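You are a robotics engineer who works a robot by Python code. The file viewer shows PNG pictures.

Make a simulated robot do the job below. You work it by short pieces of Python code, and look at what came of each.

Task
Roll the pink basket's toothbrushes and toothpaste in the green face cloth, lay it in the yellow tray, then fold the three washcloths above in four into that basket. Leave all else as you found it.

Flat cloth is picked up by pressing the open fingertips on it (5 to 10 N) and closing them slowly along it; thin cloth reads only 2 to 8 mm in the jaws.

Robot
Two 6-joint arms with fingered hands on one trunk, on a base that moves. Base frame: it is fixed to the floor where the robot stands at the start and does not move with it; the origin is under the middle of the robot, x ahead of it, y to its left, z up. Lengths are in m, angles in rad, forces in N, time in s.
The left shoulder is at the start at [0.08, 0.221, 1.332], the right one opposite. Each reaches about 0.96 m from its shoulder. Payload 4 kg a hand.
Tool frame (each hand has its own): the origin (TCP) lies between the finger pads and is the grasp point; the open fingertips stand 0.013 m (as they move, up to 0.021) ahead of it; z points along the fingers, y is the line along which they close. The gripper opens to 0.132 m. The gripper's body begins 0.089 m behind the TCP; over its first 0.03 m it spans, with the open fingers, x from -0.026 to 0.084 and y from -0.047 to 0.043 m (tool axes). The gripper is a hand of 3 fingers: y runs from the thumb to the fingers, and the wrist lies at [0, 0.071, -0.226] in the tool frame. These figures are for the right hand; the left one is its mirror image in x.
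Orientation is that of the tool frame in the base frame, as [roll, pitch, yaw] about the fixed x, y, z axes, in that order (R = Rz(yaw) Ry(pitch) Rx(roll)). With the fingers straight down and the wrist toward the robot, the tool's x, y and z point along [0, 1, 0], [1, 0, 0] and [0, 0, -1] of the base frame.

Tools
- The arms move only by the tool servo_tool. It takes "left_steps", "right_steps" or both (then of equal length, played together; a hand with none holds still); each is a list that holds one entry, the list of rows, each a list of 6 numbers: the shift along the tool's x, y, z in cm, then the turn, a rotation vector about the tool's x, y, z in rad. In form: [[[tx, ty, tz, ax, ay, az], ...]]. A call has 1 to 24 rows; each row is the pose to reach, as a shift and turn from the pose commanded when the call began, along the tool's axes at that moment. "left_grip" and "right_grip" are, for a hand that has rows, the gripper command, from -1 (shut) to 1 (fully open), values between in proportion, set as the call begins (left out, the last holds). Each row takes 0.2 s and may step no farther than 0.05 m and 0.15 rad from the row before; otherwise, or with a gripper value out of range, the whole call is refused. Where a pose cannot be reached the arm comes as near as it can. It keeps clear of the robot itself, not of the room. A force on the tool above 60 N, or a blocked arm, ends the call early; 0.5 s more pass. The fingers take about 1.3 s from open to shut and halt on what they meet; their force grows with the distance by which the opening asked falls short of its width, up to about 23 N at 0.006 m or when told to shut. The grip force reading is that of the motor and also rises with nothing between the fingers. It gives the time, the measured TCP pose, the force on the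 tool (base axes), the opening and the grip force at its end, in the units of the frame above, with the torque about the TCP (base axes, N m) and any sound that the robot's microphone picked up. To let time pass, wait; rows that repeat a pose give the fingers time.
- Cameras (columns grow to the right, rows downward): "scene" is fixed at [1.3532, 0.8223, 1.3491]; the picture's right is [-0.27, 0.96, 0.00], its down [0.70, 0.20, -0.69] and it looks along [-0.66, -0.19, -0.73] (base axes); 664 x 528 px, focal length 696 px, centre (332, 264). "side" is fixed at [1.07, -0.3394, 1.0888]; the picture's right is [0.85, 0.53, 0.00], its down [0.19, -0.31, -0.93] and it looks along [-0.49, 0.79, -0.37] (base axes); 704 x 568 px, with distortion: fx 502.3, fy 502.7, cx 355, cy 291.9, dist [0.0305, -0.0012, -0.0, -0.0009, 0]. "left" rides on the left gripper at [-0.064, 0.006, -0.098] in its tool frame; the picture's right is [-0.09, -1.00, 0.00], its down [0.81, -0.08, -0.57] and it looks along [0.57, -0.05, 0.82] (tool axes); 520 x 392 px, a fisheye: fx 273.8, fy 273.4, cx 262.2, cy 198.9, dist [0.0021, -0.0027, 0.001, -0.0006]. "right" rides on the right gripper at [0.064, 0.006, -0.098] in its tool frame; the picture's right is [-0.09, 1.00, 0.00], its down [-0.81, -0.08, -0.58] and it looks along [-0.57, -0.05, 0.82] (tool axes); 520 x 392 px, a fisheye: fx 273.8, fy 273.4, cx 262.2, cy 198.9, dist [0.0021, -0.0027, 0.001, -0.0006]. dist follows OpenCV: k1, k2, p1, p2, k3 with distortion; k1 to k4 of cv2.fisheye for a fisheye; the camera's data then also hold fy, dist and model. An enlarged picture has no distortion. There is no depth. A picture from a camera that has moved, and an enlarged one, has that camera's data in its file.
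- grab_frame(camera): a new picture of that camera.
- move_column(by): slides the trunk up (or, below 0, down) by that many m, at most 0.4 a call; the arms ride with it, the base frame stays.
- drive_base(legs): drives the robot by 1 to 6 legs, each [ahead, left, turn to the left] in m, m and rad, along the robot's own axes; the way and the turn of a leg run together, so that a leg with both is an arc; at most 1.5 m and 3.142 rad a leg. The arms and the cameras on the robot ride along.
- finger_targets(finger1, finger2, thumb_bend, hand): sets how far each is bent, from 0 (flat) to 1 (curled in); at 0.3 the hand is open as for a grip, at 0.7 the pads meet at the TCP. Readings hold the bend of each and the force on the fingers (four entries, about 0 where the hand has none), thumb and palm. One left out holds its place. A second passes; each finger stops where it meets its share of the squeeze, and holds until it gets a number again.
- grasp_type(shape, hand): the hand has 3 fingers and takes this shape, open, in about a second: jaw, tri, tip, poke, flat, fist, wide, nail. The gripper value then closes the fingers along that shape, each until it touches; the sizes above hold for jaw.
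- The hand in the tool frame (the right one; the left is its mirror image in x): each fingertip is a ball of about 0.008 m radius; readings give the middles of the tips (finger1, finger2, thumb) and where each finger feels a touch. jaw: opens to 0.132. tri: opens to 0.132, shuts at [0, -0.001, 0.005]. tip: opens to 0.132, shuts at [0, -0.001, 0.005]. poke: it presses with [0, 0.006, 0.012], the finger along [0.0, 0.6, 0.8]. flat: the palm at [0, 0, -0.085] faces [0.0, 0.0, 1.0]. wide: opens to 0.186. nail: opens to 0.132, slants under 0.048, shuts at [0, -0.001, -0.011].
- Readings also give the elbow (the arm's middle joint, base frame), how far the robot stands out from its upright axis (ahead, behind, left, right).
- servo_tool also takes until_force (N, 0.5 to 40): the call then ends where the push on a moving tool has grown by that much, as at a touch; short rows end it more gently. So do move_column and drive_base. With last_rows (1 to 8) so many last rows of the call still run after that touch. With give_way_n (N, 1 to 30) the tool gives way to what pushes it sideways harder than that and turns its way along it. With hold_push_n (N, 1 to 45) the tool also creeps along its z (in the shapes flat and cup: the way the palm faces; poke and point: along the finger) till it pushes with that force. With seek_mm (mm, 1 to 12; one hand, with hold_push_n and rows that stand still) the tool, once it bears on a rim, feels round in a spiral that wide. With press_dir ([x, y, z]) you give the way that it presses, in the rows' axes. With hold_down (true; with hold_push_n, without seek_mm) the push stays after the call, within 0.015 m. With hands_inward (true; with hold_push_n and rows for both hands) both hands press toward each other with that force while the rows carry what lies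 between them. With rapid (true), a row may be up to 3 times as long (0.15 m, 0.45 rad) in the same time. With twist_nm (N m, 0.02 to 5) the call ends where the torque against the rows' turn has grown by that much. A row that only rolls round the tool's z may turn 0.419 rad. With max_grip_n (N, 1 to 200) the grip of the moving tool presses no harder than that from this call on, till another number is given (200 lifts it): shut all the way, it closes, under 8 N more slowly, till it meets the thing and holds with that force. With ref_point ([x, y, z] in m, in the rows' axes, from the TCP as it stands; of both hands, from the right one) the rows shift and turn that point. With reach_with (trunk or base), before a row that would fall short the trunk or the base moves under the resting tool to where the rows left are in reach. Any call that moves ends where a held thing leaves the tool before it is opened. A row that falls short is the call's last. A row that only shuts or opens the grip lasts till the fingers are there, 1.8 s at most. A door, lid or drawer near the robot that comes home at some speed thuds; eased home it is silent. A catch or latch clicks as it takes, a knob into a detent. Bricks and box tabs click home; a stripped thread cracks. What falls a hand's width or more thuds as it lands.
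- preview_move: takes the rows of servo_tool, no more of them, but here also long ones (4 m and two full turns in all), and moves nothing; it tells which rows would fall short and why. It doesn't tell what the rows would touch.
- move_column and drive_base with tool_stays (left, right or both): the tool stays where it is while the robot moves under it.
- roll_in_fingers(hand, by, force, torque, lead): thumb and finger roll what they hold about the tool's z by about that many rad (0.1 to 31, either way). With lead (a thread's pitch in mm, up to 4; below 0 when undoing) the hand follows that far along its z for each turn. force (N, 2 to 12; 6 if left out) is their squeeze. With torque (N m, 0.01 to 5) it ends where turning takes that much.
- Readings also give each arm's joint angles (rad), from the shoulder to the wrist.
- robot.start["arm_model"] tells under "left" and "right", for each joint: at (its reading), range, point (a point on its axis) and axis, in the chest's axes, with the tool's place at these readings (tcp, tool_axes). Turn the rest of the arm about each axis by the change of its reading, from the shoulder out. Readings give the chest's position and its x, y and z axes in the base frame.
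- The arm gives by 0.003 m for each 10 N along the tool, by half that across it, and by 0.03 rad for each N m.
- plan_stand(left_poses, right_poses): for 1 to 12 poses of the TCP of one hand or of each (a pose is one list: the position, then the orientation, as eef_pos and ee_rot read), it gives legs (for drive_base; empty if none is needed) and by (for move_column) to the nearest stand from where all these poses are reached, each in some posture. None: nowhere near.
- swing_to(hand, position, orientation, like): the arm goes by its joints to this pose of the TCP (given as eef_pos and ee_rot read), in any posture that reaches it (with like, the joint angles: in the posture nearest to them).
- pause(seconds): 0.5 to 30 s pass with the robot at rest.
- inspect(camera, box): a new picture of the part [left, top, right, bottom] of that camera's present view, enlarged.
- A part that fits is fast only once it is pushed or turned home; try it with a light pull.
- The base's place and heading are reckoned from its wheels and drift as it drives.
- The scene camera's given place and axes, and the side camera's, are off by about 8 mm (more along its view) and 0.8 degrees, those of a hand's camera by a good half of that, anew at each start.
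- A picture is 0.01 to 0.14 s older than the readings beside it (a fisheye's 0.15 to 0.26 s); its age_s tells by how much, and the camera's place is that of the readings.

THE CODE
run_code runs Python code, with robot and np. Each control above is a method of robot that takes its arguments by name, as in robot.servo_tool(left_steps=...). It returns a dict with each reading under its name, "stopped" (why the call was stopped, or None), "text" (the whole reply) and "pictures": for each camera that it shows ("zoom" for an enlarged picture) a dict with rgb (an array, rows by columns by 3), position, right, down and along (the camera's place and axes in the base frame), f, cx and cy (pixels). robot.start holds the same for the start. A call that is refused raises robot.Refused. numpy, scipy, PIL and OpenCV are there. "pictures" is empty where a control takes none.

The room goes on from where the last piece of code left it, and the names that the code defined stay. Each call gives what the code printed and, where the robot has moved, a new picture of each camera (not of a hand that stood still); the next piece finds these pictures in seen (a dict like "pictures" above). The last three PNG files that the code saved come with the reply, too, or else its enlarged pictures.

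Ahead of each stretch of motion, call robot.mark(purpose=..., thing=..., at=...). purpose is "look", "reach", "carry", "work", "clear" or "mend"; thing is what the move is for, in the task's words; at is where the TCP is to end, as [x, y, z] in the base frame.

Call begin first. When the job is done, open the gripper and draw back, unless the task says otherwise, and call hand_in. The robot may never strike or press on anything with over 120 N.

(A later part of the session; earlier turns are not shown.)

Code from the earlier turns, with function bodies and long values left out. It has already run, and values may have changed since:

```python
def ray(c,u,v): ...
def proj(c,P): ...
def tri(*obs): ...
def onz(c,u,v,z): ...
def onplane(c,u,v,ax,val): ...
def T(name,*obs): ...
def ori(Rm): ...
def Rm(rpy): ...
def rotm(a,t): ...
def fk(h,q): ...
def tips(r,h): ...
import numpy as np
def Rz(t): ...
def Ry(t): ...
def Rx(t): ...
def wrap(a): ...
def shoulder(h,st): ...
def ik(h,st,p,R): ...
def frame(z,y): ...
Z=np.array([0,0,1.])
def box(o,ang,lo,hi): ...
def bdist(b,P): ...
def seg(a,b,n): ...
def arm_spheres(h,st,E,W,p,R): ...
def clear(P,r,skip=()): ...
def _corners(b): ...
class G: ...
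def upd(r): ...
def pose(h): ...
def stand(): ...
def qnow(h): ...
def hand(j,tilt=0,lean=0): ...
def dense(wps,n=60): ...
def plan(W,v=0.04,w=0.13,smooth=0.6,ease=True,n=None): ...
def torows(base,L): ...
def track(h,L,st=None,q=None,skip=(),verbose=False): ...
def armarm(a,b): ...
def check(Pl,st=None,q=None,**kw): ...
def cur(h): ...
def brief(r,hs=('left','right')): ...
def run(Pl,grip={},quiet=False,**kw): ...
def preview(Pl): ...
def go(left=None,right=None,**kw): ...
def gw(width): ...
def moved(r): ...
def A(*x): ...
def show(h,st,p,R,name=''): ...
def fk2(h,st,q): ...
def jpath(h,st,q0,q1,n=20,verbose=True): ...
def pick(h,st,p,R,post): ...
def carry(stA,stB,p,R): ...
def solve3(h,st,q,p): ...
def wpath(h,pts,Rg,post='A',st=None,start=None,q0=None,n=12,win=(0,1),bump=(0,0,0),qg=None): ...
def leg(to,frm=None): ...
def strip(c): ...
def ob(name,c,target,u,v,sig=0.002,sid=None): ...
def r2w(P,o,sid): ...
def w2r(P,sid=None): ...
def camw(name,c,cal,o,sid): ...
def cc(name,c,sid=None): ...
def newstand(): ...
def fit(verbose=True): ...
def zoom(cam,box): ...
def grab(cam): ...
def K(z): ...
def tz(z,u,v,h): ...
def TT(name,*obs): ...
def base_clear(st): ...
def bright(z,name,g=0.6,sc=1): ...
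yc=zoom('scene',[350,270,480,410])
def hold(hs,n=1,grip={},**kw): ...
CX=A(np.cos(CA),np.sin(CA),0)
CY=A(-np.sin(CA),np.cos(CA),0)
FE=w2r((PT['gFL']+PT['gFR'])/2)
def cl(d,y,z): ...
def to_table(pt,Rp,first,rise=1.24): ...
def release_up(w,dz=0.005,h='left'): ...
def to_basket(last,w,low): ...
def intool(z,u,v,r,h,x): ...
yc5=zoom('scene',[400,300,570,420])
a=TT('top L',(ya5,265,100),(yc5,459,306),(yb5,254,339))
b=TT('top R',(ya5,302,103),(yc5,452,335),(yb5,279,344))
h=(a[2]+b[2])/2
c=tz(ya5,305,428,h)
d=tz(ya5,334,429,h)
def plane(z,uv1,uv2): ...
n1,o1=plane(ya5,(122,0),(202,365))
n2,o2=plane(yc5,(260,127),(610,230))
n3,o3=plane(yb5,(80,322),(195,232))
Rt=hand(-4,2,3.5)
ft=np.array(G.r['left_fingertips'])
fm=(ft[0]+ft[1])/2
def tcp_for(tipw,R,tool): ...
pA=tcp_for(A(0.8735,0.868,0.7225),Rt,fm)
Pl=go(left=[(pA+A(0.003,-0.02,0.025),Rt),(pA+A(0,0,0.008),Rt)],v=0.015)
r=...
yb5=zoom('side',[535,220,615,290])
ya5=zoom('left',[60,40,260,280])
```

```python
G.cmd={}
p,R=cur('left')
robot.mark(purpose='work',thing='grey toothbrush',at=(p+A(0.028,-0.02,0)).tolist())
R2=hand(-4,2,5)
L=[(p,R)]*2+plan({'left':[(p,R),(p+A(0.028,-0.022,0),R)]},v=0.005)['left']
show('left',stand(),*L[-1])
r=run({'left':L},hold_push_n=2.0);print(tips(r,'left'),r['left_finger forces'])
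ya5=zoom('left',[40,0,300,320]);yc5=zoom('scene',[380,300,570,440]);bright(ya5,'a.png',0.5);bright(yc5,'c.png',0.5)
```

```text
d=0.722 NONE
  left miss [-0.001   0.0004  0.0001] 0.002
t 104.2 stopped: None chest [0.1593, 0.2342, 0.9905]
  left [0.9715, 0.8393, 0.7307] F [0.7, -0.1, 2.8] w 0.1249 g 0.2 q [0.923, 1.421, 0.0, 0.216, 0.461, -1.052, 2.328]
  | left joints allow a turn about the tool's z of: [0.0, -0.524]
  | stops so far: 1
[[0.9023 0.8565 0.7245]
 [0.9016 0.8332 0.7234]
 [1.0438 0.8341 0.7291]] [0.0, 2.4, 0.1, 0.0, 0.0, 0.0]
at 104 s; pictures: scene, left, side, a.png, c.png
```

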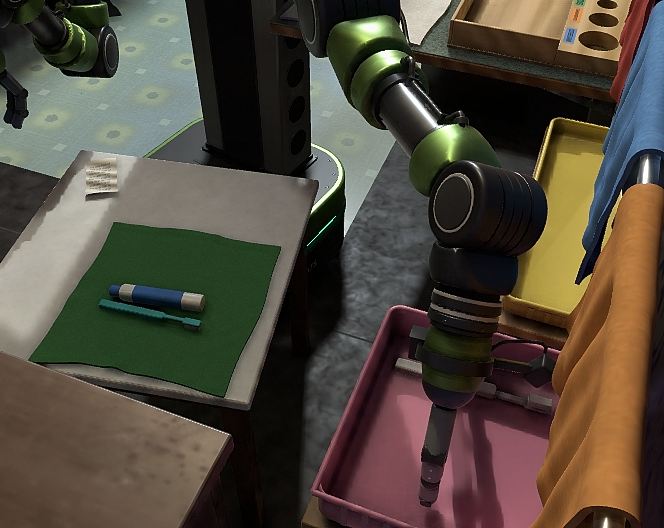

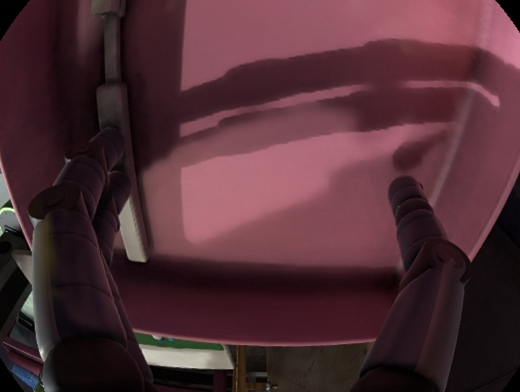

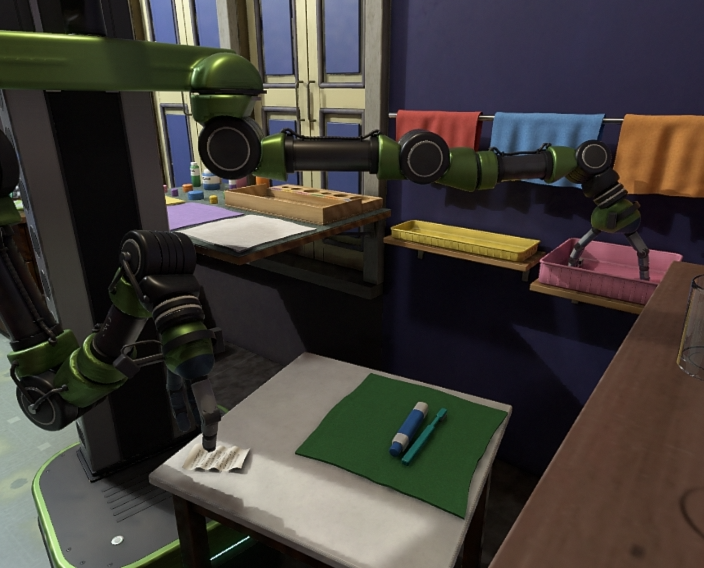

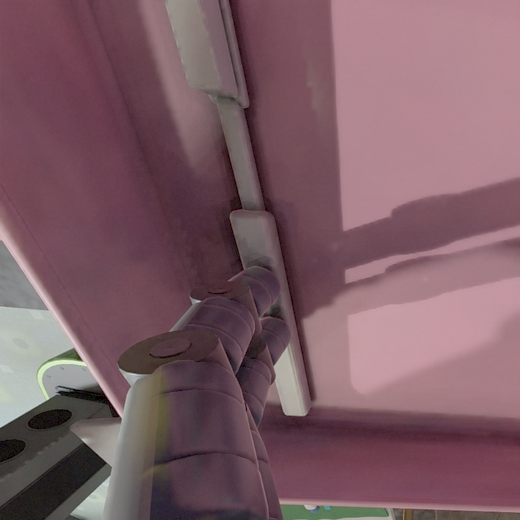

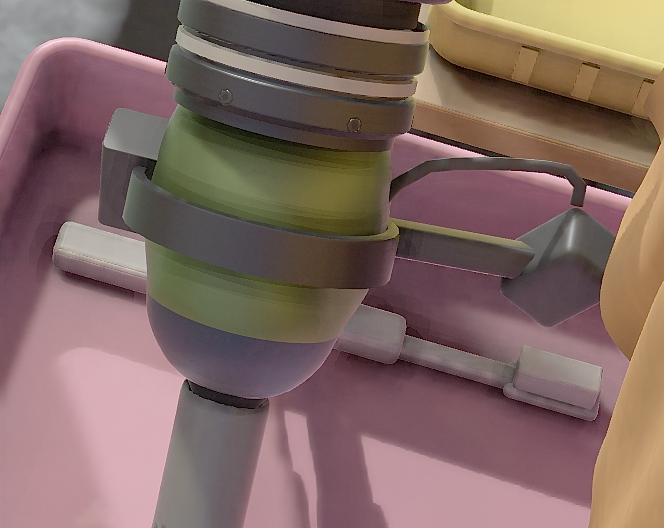

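```python
a=TT('rear',(ya5,296,414),(yc5,61,234));b=TT('front',(ya5,248,211),(yc5,402,330));d=b-a;yaw=np.degrees(np.arctan2(d[1],d[0]));print(yaw)
G.cmd={};p,R=cur('left')
Rt=hand(yaw-90,-2,0.5);tg=A(0.9255,0.849,0.7175)
robot.mark(purpose='reach',thing='grey toothbrush',at=tg.tolist())
Pl=go(left=[(p+A(-0.004,0,0.010),R),(tg+A(0.008,-0.002,0.024),Rt),(tg+A(0,0,0.019),Rt),(tg+A(0,0,0.008),Rt)],v=0.01,smooth=0.3)
Pl['left'][0]=(p+A(-0.001,0,0.007),R)
check(Pl,skip=('basket',))
r=run(Pl,grip={'left':gw(0.076)})
r=run(go(left=[(tg-Z*0.006,Rt)],v=0.003,ease=False,smooth=0),until_force=2.5);print(tips(r,'left'),r['left_finger forces'])
ya5=zoom('left',[100,0,420,340]);bright(ya5,'a.png',0.5)
```

```text
rear [0.8952 0.7758 0.7171] 0.0003
front [0.9032 0.8832 0.72  ] 0.0004
85.75510664657565
left 9 rows {'ok': np.True_, 'clear': (0.036, 'rail', 5), 'margin': 0.261, 'jump': 0.11, 'q': array([ 0.9635,  1.2379,  0.    ,  0.5856,  0.4329, -1.3154,  2.4084])}
 arm-arm 0.302
  left miss [ 0.0017 -0.0005 -0.0016] 0.003
t 106.4 stopped: None chest [0.1595, 0.2345, 0.99]
  left [0.9272, 0.8485, 0.7239] F [-0.1, -0.3, 0.1] w 0.0765 g 0.0 q [0.97, 1.237, 0.0, 0.597, 0.435, -1.321, 2.412]
  | left joints allow a turn about the tool's z of: [0.175, -0.524]
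  | stops so far: 1
  left miss [ 0.0016 -0.0007  0.0082] 0.007
t 107.7 stopped: stopped in row 4 (left hand): the force on the tool changed by as much as was asked; the commanded pose now lies on the row's line, as far along as the tool got chest [0.1595, 0.2344, 0.99]
  left [0.9271, 0.8483, 0.7197] F [0.2, 0.6, 0.8] w 0.0766 g 0.1 q [0.97, 1.23, 0.0, 0.599, 0.436, -1.314, 2.41]
  | left joints allow a turn about the tool's z of: [0.175, -0.524]
  | stops so far: 1
  | stopped in row 4 (left hand): the force on the tool changed by as much as was asked; the commanded pose now lies on the row's line, as far along as the tool got
[[0.882  0.8639 0.7155]
 [0.8815 0.84   0.7151]
 [0.9734 0.8453 0.7143]] [0.0, 0.1, 0.1, 0.1, 0.0, 0.0]
at 108 s; pictures: scene, left, side, a.png
```

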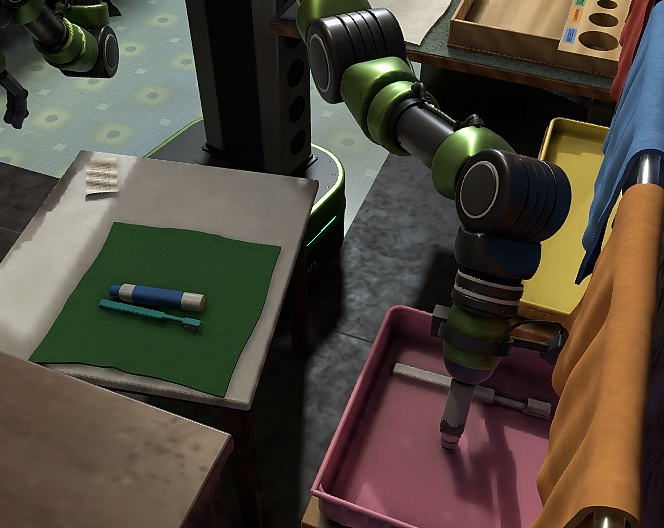

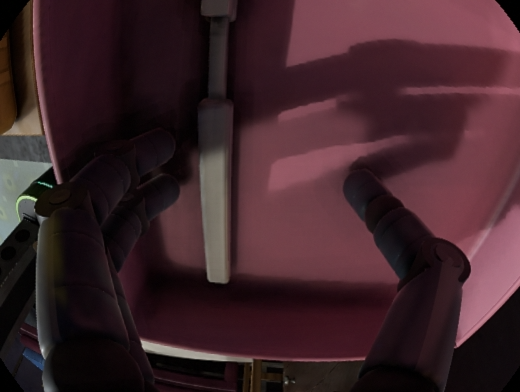

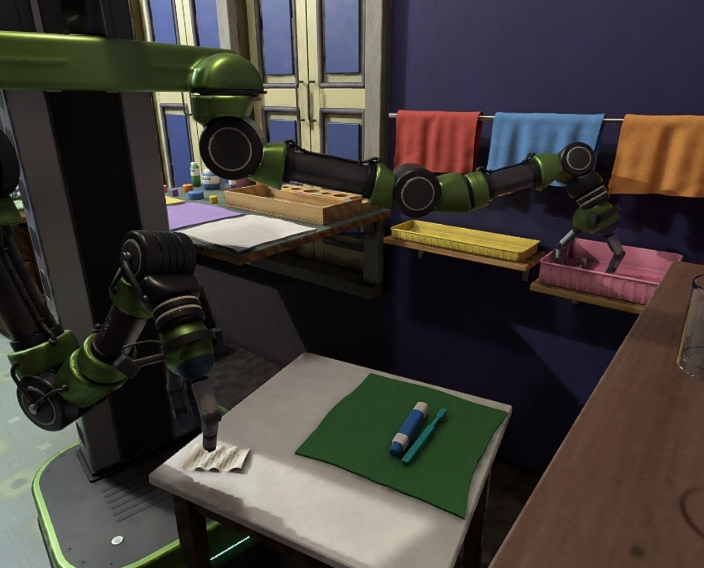

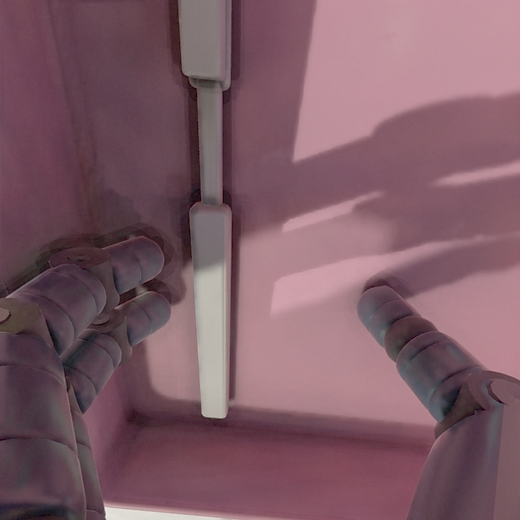

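```python
G.cmd={};p,R=cur('left')
robot.mark(purpose='work',thing='grey toothbrush',at=(p+A(0.003,0,0)).tolist())
r=run({'left':[(p+A(0.001*min(i,3),0,0.0008),R) for i in range(1,6)]},grip={'left':gw(0.02)});print(tips(r,'left'),r['left_finger forces'])
robot.mark(purpose='reach',thing='grey toothbrush',at=[0.927,0.852,0.71])
Pl=go(left=[(p+A(0.003,0,0.018),R),(A(0.943,0.845,0.745),hand(-4,1,1))],v=0.012);check(Pl,skip=('basket',))
r=run(Pl,grip={'left':gw(0.04)})
r=upd(robot.grasp_type(shape='nail',hand='left'));brief(r,['left']);print(r['left_fingertips'],r['left_bend'])
lc=grab('left');sc=grab('scene')
```

```text
left miss [-0.0002  0.0005  0.0008] 0.004
t 109.2 stopped: None chest [0.1595, 0.2344, 0.99]
  left [0.9299, 0.8488, 0.7213] F [0.7, -0.9, 0.1] w 0.0202 g 0.0 q [0.969, 1.248, 0.0, 0.564, 0.436, -1.299, 2.403]
  | left joints allow a turn about the tool's z of: [0.175, -0.524]
  | stops so far: 1
[[0.9156 0.8607 0.7173]
 [0.9148 0.8381 0.7174]
 [0.9439 0.8484 0.7193]] [0.4, 0.5, 0.0, 0.1, 0.9, 0.0]
left 5 rows {'ok': np.True_, 'clear': (0.038, 'rail', 2), 'margin': 0.521, 'jump': 0.01, 'q': array([ 0.9527,  1.2626,  0.    ,  0.5824,  0.4537, -1.285 ,  2.4178])}
 arm-arm 0.302
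  left miss [-0.0012  0.001  -0.0001] 0.011
t 110.7 stopped: None chest [0.1596, 0.2344, 0.99]
  left [0.9418, 0.846, 0.7449] F [0.6, 0.6, 0.1] w 0.0401 g 0.1 q [0.96, 1.264, 0.0, 0.592, 0.445, -1.297, 2.417]
  | left joints allow a turn about the tool's z of: [0.175, -0.524]
  | stops so far: 1
t 111.6 stopped: None chest [0.1595, 0.2344, 0.99]
  left [0.9419, 0.846, 0.7449] F [0.6, 0.7, 0.1] w 0.131 g 0.1 q [0.96, 1.265, 0.0, 0.592, 0.447, -1.295, 2.417]
  | stops so far: 1
[[-0.0115, 0.0725, 0.0065], [0.0117, 0.0724, 0.0057], [-0.0004, -0.0739, 0.0042]] [0.31, 0.31, 0.3]
at 112 s; pictures: scene, left, side
```

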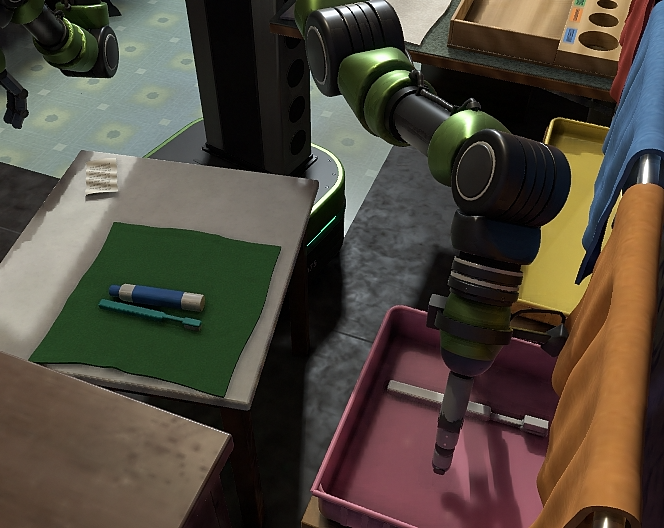

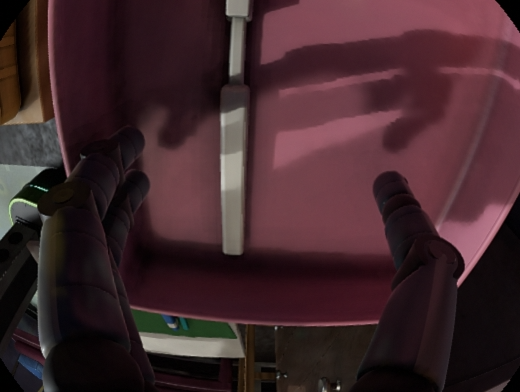

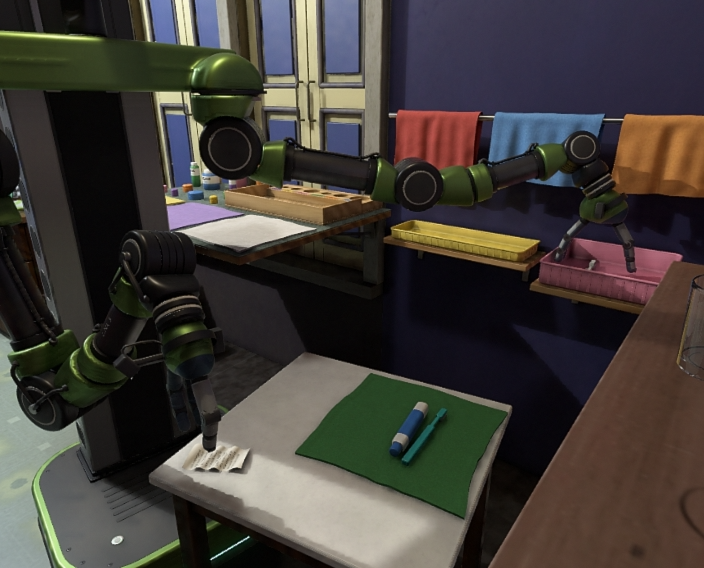

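```python
a=tz(lc,233,252,0.715);b=tz(lc,235,89,0.715);d=b-a;yaw=np.degrees(np.arctan2(d[1],d[0]));print(a,b,yaw)
print(TT('rear',(lc,233,253),(sc,389,384)))
c=a+d/np.linalg.norm(d)*0.077;print(c)
Rt=hand(yaw-90,0,0);tg=A(c[0],c[1],0.728)
Pl=go(left=[(A(c[0]+0.004,c[1],0.742),Rt),(tg,Rt)],v=0.005);check(Pl,skip=('basket',))
r=run(Pl,grip={'left':gw(0.026)});print(r['left_fingertips'],r['left_bend'],tips(r,'left'))
yb5=zoom('side',[555,220,635,290]);ya5=zoom('left',[160,70,360,280]);bright(ya5,'a.png',0.5);bright(yb5,'b.png')
```

```text
[0.924  0.7734 0.715 ] [0.9272 0.8804 0.715 ] 88.24363221041246
rear [0.9245 0.7728 0.7146] 0.0008
[0.9245 0.7728 0.7146]
[0.9263 0.8503 0.715 ]
left 8 rows {'ok': np.True_, 'clear': (0.036, 'rail', 2), 'margin': 0.543, 'jump': 0.01, 'q': array([ 0.9705,  1.2034,  0.    ,  0.6593,  0.4392, -1.314 ,  2.4566])}
 arm-arm 0.302
  left miss [-0.0003  0.0015 -0.0003] 0.002
t 113.7 stopped: None chest [0.1595, 0.2344, 0.99]
  left [0.926, 0.8518, 0.7277] F [-0.1, 0.2, 0.4] w 0.0267 g 0.2 q [0.979, 1.208, 0.0, 0.663, 0.436, -1.319, 2.459]
  | left joints allow a turn about the tool's z of: [0.175, -0.524]
  | stops so far: 1
[[-0.0123, 0.0211, -0.0109], [0.0122, 0.0198, -0.0105], [0.0001, -0.0214, -0.0134]] [0.68, 0.68, 0.48] [[0.9053 0.8647 0.7386]
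 [0.9059 0.8402 0.7382]
 [0.9474 0.8511 0.7411]]
at 114 s; pictures: scene, left, side, a.png, b.png
```

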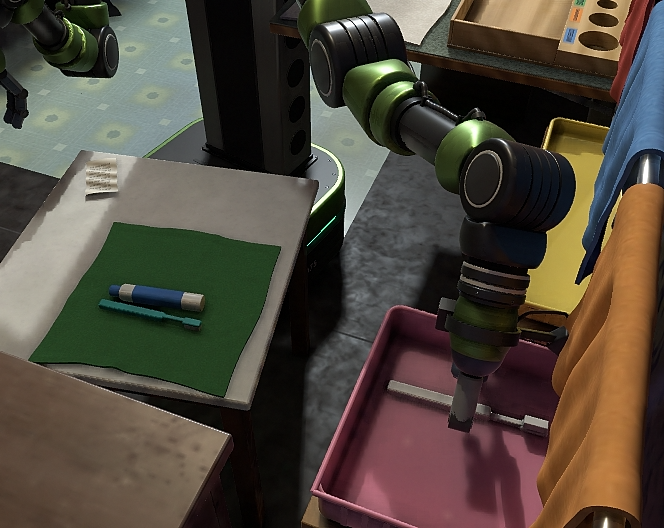

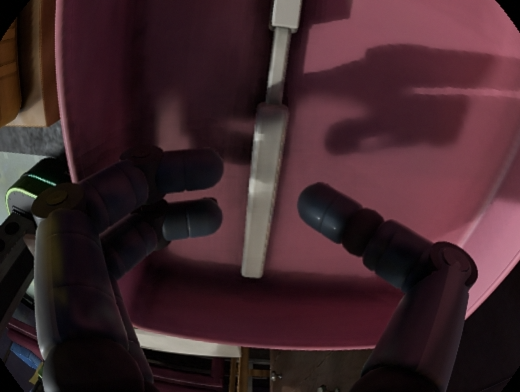

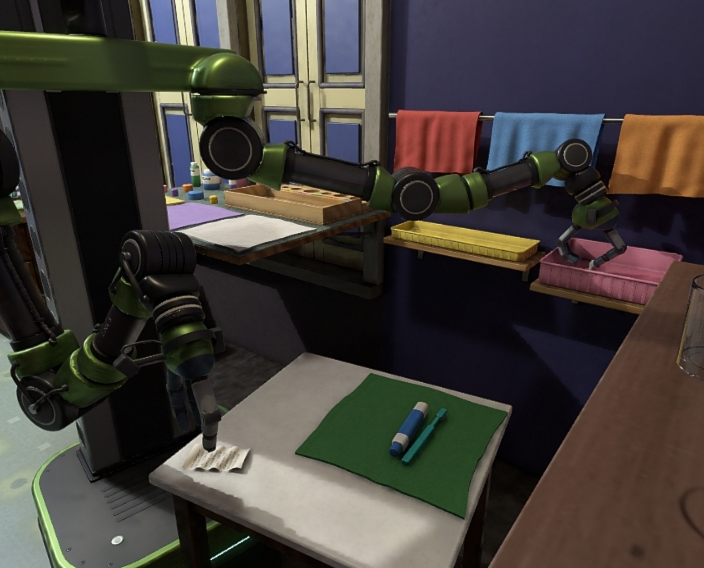

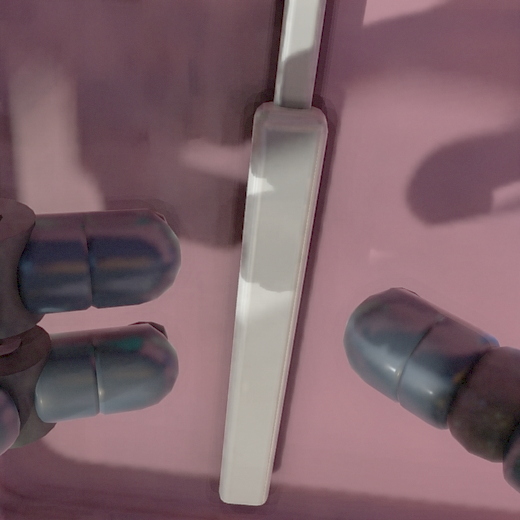

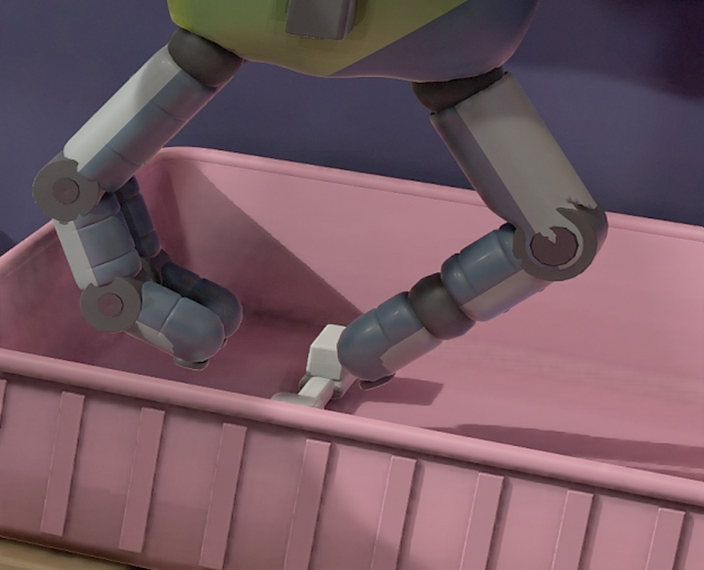

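```python
rr=G.r;p,R=pose('left')
for u,v in((64,190),(109,303),(190,332)):
    t=intool(yb5,u,v,rr,'left',0.021 if u<150 else 0.012);print(t,p+R@t)
print(intool(yb5,553,245,rr,'left',0.01),intool(yb5,370,348,rr,'left',0.0))
lc=grab('left')
for u,v in((57,40),(63,120),(75,175)): print(tz(lc,u,v,0.753))
for z,u,v in((yc,470,187),(yc,600,230)):
    z['sid']=2;z['name']='scene';print(tz(z,u,v,0.755))
```

```text
[ 0.021   0.0582 -0.0491] [0.8673 0.8325 0.7769]
[ 0.021   0.042  -0.0195] [0.8834 0.832  0.7472]
[ 0.012   0.0216 -0.0124] [0.904  0.8404 0.7402]
[ 0.01   -0.0619 -0.0511] [ 0.     -0.0222 -0.0127]
[0.8579 0.916  0.753 ]
[0.8557 0.888  0.753 ]
[0.855  0.8656 0.753 ]
[0.852 0.824 0.755]
[0.8573 0.8622 0.755 ]
at 114 s; pictures: none, as the robot has not moved
```

```python
Rt=hand(yaw-90,-3.5,0);tg=A(0.928,0.843,0.702);show('left',stand(),tg,Rt)
r=run(go(left=[(tg+A(0,0,0.012),Rt)],v=0.006,ease=False),until_force=3.0)
if not r['stopped']: r=run(go(left=[(tg-Z*0.006,Rt)],v=0.003,ease=False,smooth=0),until_force=2.5)
print(tips(r,'left'),r['left_finger forces'])
if tips(r,'left')[:,2].max()<0.7165:
    G.cmd={};r=hold('left',3,hold_push_n=4.0)
    r=hold('left',6,grip={'left':-1},max_grip_n=6,hold_push_n=4.0);print(tips(r,'left'),r['left_finger forces'],r['left_fingertips'])
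ya5=zoom('left',[160,70,360,280]);bright(ya5,'a.png',0.5)
```

```text
d=0.712 
    [ 0.9484  1.2371  0.      0.5246  0.3996 -1.2601  2.4455] 0.49 0.022 basket
    [ 0.9484  1.2371  0.      0.5246 -2.742   1.2601 -0.6961] 0.12 0.022 basket
  left miss [-0.001   0.0004  0.0001] 0.009
t 114.9 stopped: None chest [0.1595, 0.2344, 0.99]
  left [0.927, 0.8434, 0.7141] F [0.3, -0.2, 0.1] w 0.0256 g 0.2 q [0.955, 1.248, 0.0, 0.548, 0.387, -1.292, 2.459]
  | left joints allow a turn about the tool's z of: [0.175, -0.349]
  | stops so far: 1
  left miss [0.0003 0.0016 0.0075] 0.004
t 116.7 stopped: stopped in row 6 (left hand): the force on the tool changed by as much as was asked; the commanded pose now lies on the row's line, as far along as the tool got chest [0.1595, 0.2344, 0.99]
  left [0.9283, 0.8446, 0.7035] F [-0.1, -0.4, 0.5] w 0.0258 g 0.1 q [0.956, 1.251, 0.0, 0.513, 0.4, -1.265, 2.447]
  | left joints allow a turn about the tool's z of: [0.175, -0.349]
  | stops so far: 1
  | stopped in row 6 (left hand): the force on the tool changed by as much as was asked; the commanded pose now lies on the row's line, as far along as the tool got
[[0.9083 0.8575 0.7157]
 [0.9077 0.8334 0.7158]
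 [0.9511 0.8439 0.7146]] [0.0, 0.0, 0.0, 0.1, 0.2, 0.1]
  left miss [ 0.0005 -0.001   0.0001] 0.003
t 117.5 stopped: None chest [0.1592, 0.234, 0.9901]
  left [0.9288, 0.8436, 0.7036] F [2.6, -1.0, 4.0] w 0.0261 g 0.1 q [0.956, 1.25, 0.0, 0.513, 0.401, -1.262, 2.445]
  | left joints allow a turn about the tool's z of: [0.175, -0.349]
  | stops so far: 1
  left miss [-0.0012  0.0005 -0.0023] 0.006
t 119.7 stopped: None chest [0.1592, 0.2341, 0.99]
  left [0.9276, 0.8441, 0.7013] F [0.5, -0.7, 3.1] w 0.0112 g 6.3 q [0.956, 1.25, 0.0, 0.511, 0.401, -1.26, 2.445]
  | left joints allow a turn about the tool's z of: [0.175, -0.349]
  | stops so far: 1
[[0.9149 0.8566 0.7136]
 [0.915  0.8321 0.7132]
 [0.9424 0.8435 0.7134]] [3.1, 2.5, 0.1, 0.0, 7.9, 0.0] [[-0.0121, 0.0138, -0.0115], [0.0124, 0.013, -0.011], [0.0003, -0.014, -0.013]]
at 120 s; pictures: scene, left, side, a.png
```

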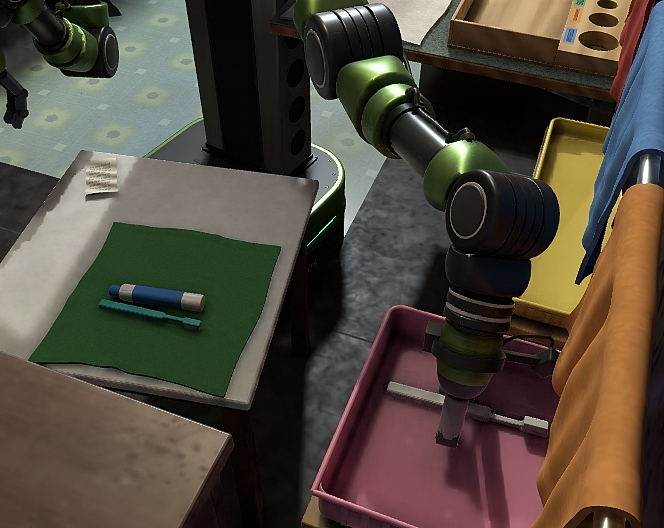

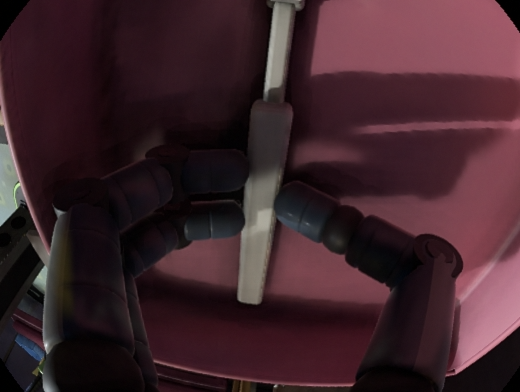

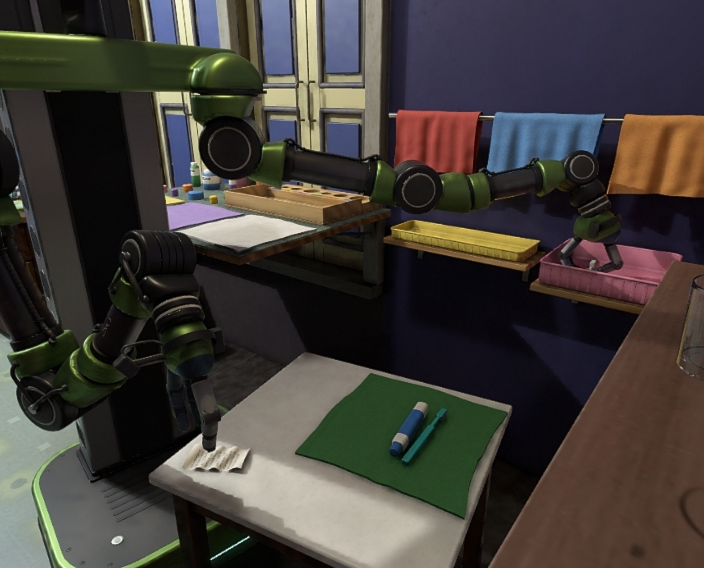

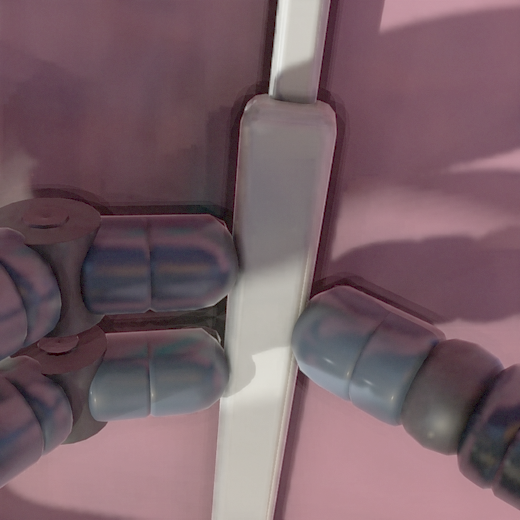

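```python
G.cmd={};p,R=cur('left')
robot.mark(purpose='carry',thing='grey toothbrush',at=cl(0.095,0,0.51).tolist())
r=run(go(left=[(p+A(0,0,0.03),R),(p+A(-0.002,-0.008,0.068),hand(yaw-90,-2,0))],v=0.009));print(r['left_finger forces'],r['left_fingertips'])
ya6=zoom('left',[160,70,360,280]);yb6=zoom('side',[555,200,635,270]);bright(ya6,'a.png',0.5);bright(yb6,'b.png')
```

```text
left miss [-0.002  -0.0015 -0.0019] 0.004
t 122.0 stopped: None chest [0.1595, 0.2344, 0.99]
  left [0.9236, 0.8346, 0.7674] F [0.7, -0.1, -0.5] w 0.0109 g 6.4 q [0.956, 1.236, 0.0, 0.73, 0.403, -1.424, 2.517]
  | left joints allow a turn about the tool's z of: [0.349, -0.349]
  | stops so far: 1
[2.6, 2.4, 0.0, 0.0, 5.0, 0.0] [[-0.0121, 0.0138, -0.0115], [0.0124, 0.013, -0.011], [0.0003, -0.014, -0.013]]
at 122 s; pictures: scene, left, side, a.png, b.png
```

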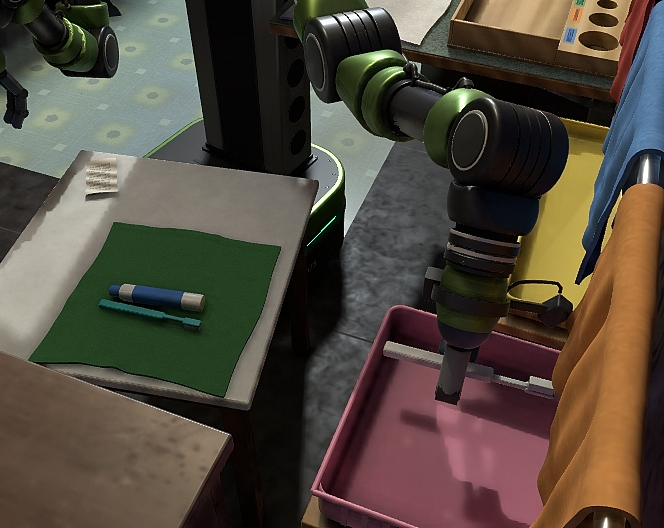

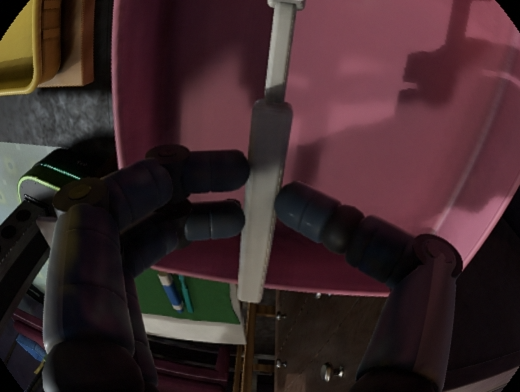

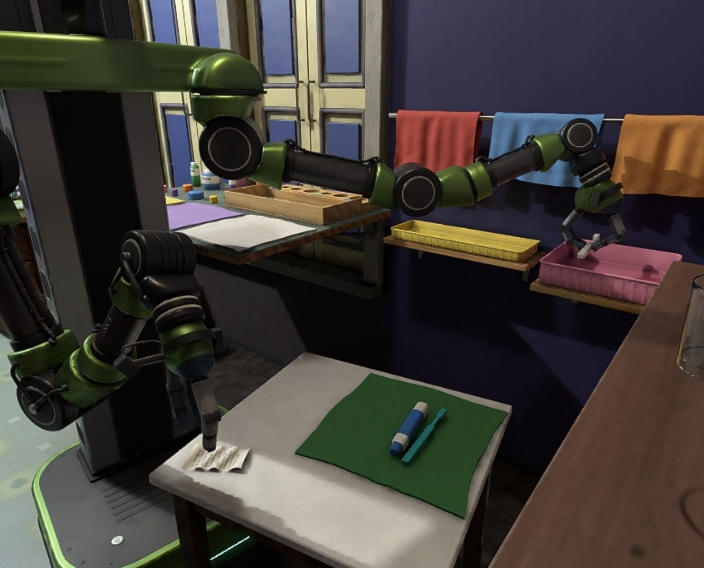

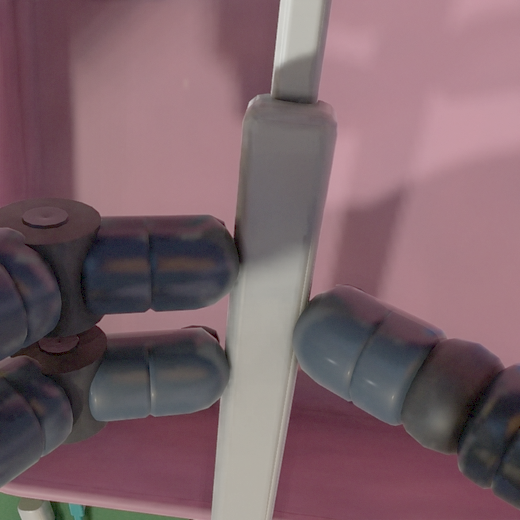

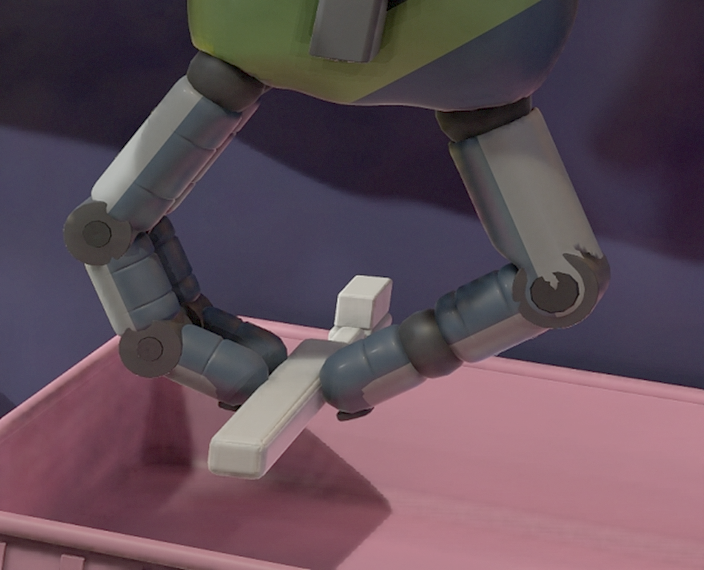

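```python
zs1=zoom('scene',[80,260,230,350]);zs2=zoom('side',[370,385,470,480]);bright(zs1,'a.png');bright(zs2,'b.png')
def dy(q): return np.round([(FE-q)@CX,(q-FE)@CY,q[2]],4)
sc=grab('scene');sd=grab('side')
for n,u,v,h in(('teal rear',100,302,0.512),('teal head',200,326,0.512),('tube cap',109,291,0.517),('tube tail',202,302,0.517)): print(n,dy(tz(sc,u,v,h)))
pt=cl(0.124,0.008,0.527);Rp=Rz(np.radians(183.8))@Ry(np.radians(14))@hand(0,0,0)
show('left',stand()[:3]+(1.22,),pt,Rp);show('left',stand()[:3]+(1.22,),pt+Z*0.025,Rp)
r=to_table(pt,Rp,[(A(0.915,0.75,0.79),hand(-8,0,4)),(A(0.885,0.635,0.77),hand(-40,0,18))],rise=1.22)
```

```text
teal rear [ 0.1191 -0.0903  0.512 ]
teal head [0.1072 0.0788 0.512 ]
tube cap [ 0.1396 -0.0832  0.517 ]
tube tail [0.1493 0.0679 0.517 ]
 d=0.656 
    [ 0.2334  0.2886  0.      1.0708  0.0636 -1.8099  0.1418] 0.2 0.093 table
 d=0.638 
    [ 0.2334  0.2655  0.      1.1791  0.0652 -1.895   0.1476] 0.11 0.104 desk
left 14 rows {'ok': np.True_, 'clear': (0.051, 'rail', 0), 'margin': 0.109, 'jump': 0.2, 'q': array([ 0.6792,  0.4735,  0.    ,  1.9672,  0.7747, -1.8977,  1.8074])}
 arm-arm 0.284
  left miss [-0.0009  0.0007 -0.0031] 0.006
t 126.0 stopped: None chest [0.159, 0.234, 0.9898]
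  left [0.8441, 0.5507, 0.7069] F [-0.3, 0.6, -0.9] w 0.0108 g 5.8 q [0.689, 0.469, 0.0, 1.972, 0.773, -1.899, 1.798]
  | left joints allow a turn about the tool's z of: [0.175, -1.396]
  | stops so far: 1
t 130.2 stopped: None chest [0.1591, 0.2328, 1.2188]
  left [0.8441, 0.5503, 0.706] F [-0.6, -0.2, -0.5] w 0.0108 g 5.6 q [0.688, 0.202, 0.0, 1.621, 0.73, -1.44, 1.379]
  right [0.5846, 0.0361, 0.8952] F [-0.2, 0.2, 0.3] w 0.0493 g 0.1 q [-0.522, 0.197, 0.0, 2.32, -0.417, -1.799, -2.801]
  | stops so far: 1
[0.1569, 0.2339, -0.308]
left 16 rows {'ok': np.True_, 'clear': (0.059, 'desk', 7), 'margin': 0.108, 'jump': 0.09, 'q': array([ 0.2368,  0.2655,  0.    ,  1.1827,  0.0637, -1.8988,  0.1442])}
 arm-arm 0.26
  left miss [-0.0013  0.0004  0.0012] 0.006
t 133.9 stopped: None chest [0.1592, 0.2323, 1.2189]
  left [0.7557, 0.3851, 0.5532] F [0.1, -0.4, 0.6] w 0.0108 g 5.8 q [0.246, 0.264, 0.0, 1.192, 0.063, -1.904, 0.134]
  | left joints allow a turn about the tool's z of: [3.142, -2.793]
  | stops so far: 1
at 134 s; pictures: scene, right, left, side, a.png, b.png
```

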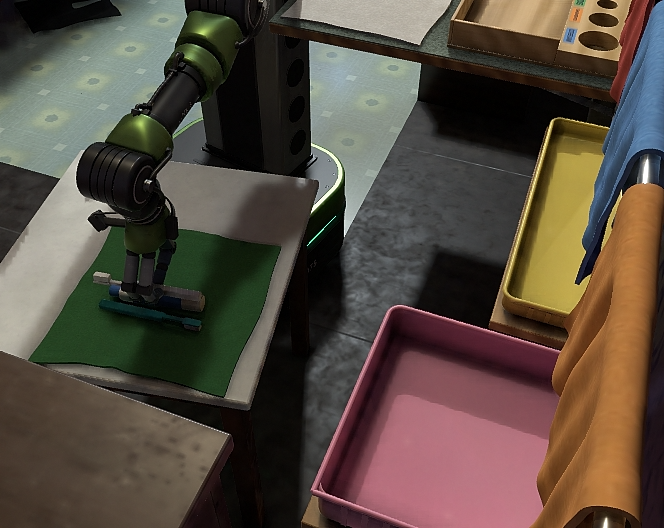

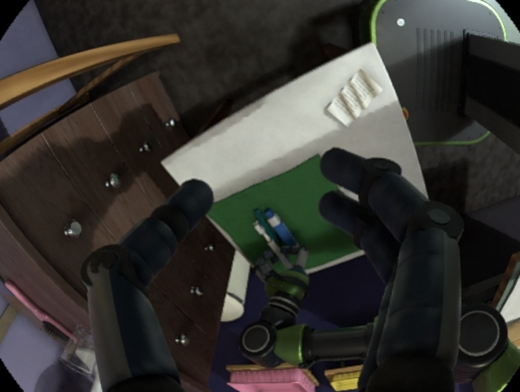

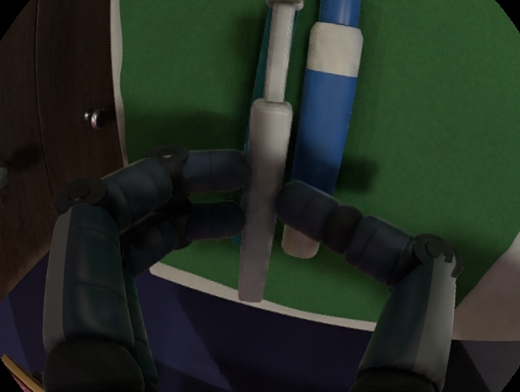

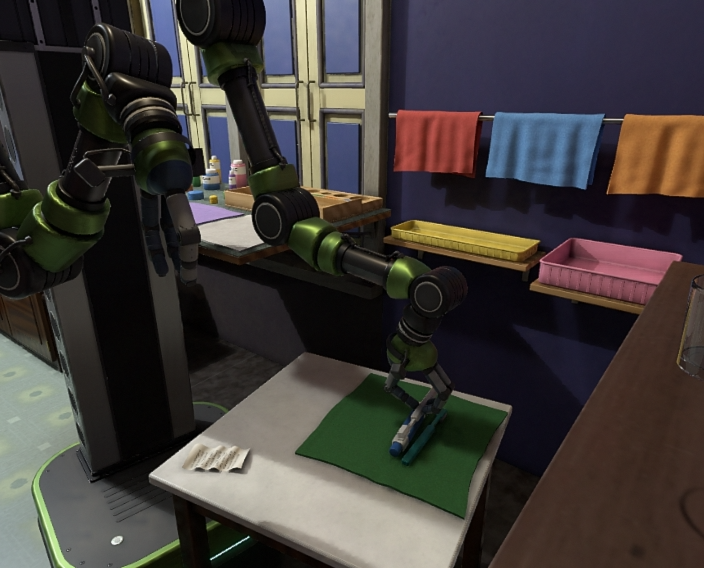

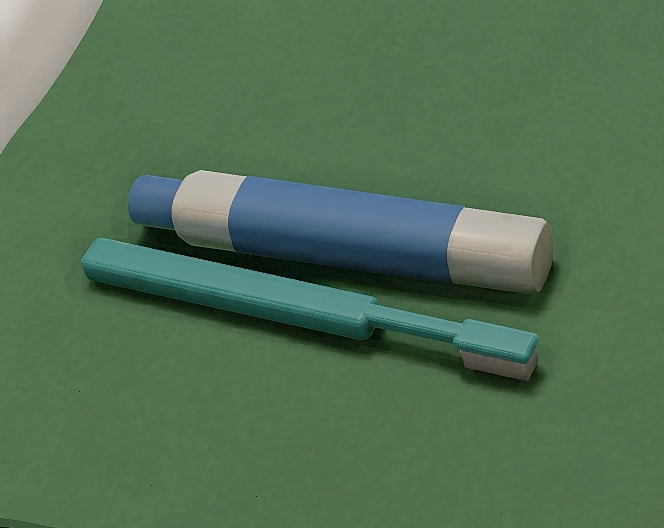

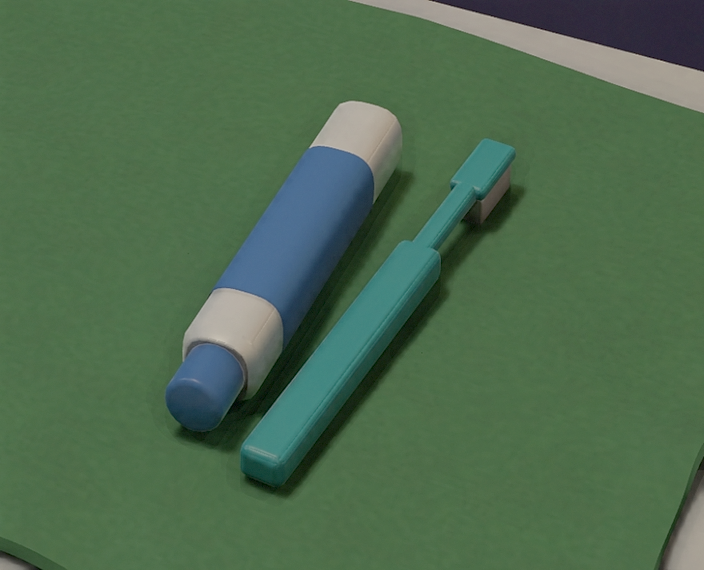

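```python
p,R=cur('left')
r=run(go(left=[(cl(0.1225,0.006,0.52),R)],v=0.005,ease=False,smooth=0),until_force=1.5);print(tips(r,'left'))
robot.mark(purpose='clear',thing='grey toothbrush',at=cl(0.12,0.02,0.60).tolist())
r=release_up(0.026,0.004)
p,R=cur('left')
r=run(go(left=[(p+A(0,0,0.02),R),(p+A(0.005,0.02,0.05),hand(178,-22,5))],v=0.02),max_grip_n=200)
zs1=zoom('scene',[20,210,300,410]);zs2=zoom('side',[370,385,470,480]);bright(zs1,'a.png');bright(zs2,'b.png')
```

```text
left miss [-0.002   0.0013  0.0073] 0.008
t 136.0 stopped: stopped in row 7 (left hand): the force on the tool changed by as much as was asked; the commanded pose now lies on the row's line, as far along as the tool got chest [0.1592, 0.2323, 1.2188]
  left [0.7566, 0.3841, 0.5273] F [-0.2, -1.1, 0.9] w 0.0111 g 5.6 q [0.243, 0.29, 0.0, 1.079, 0.063, -1.819, 0.133]
  | left joints allow a turn about the tool's z of: [3.142, -2.793]
  | stops so far: 1
  | stopped in row 7 (left hand): the force on the tool changed by as much as was asked; the commanded pose now lies on the row's line, as far along as the tool got
[[0.7671 0.3728 0.5402]
 [0.7653 0.3967 0.5413]
 [0.7395 0.3825 0.5362]]
  left miss [ 0.0011 -0.001   0.0004] 0.004
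t 138.5 stopped: None chest [0.159, 0.2324, 1.2189]
  left [0.7627, 0.4031, 0.5817] F [-0.7, -0.2, -0.6] w 0.026 g 0.0 q [0.325, 0.166, 0.0, 1.407, 0.07, -1.883, -0.045]
  | left joints allow a turn about the tool's z of: [2.793, -2.967]
  | stops so far: 1
at 138 s; pictures: scene, left, side, a.png, b.png
```

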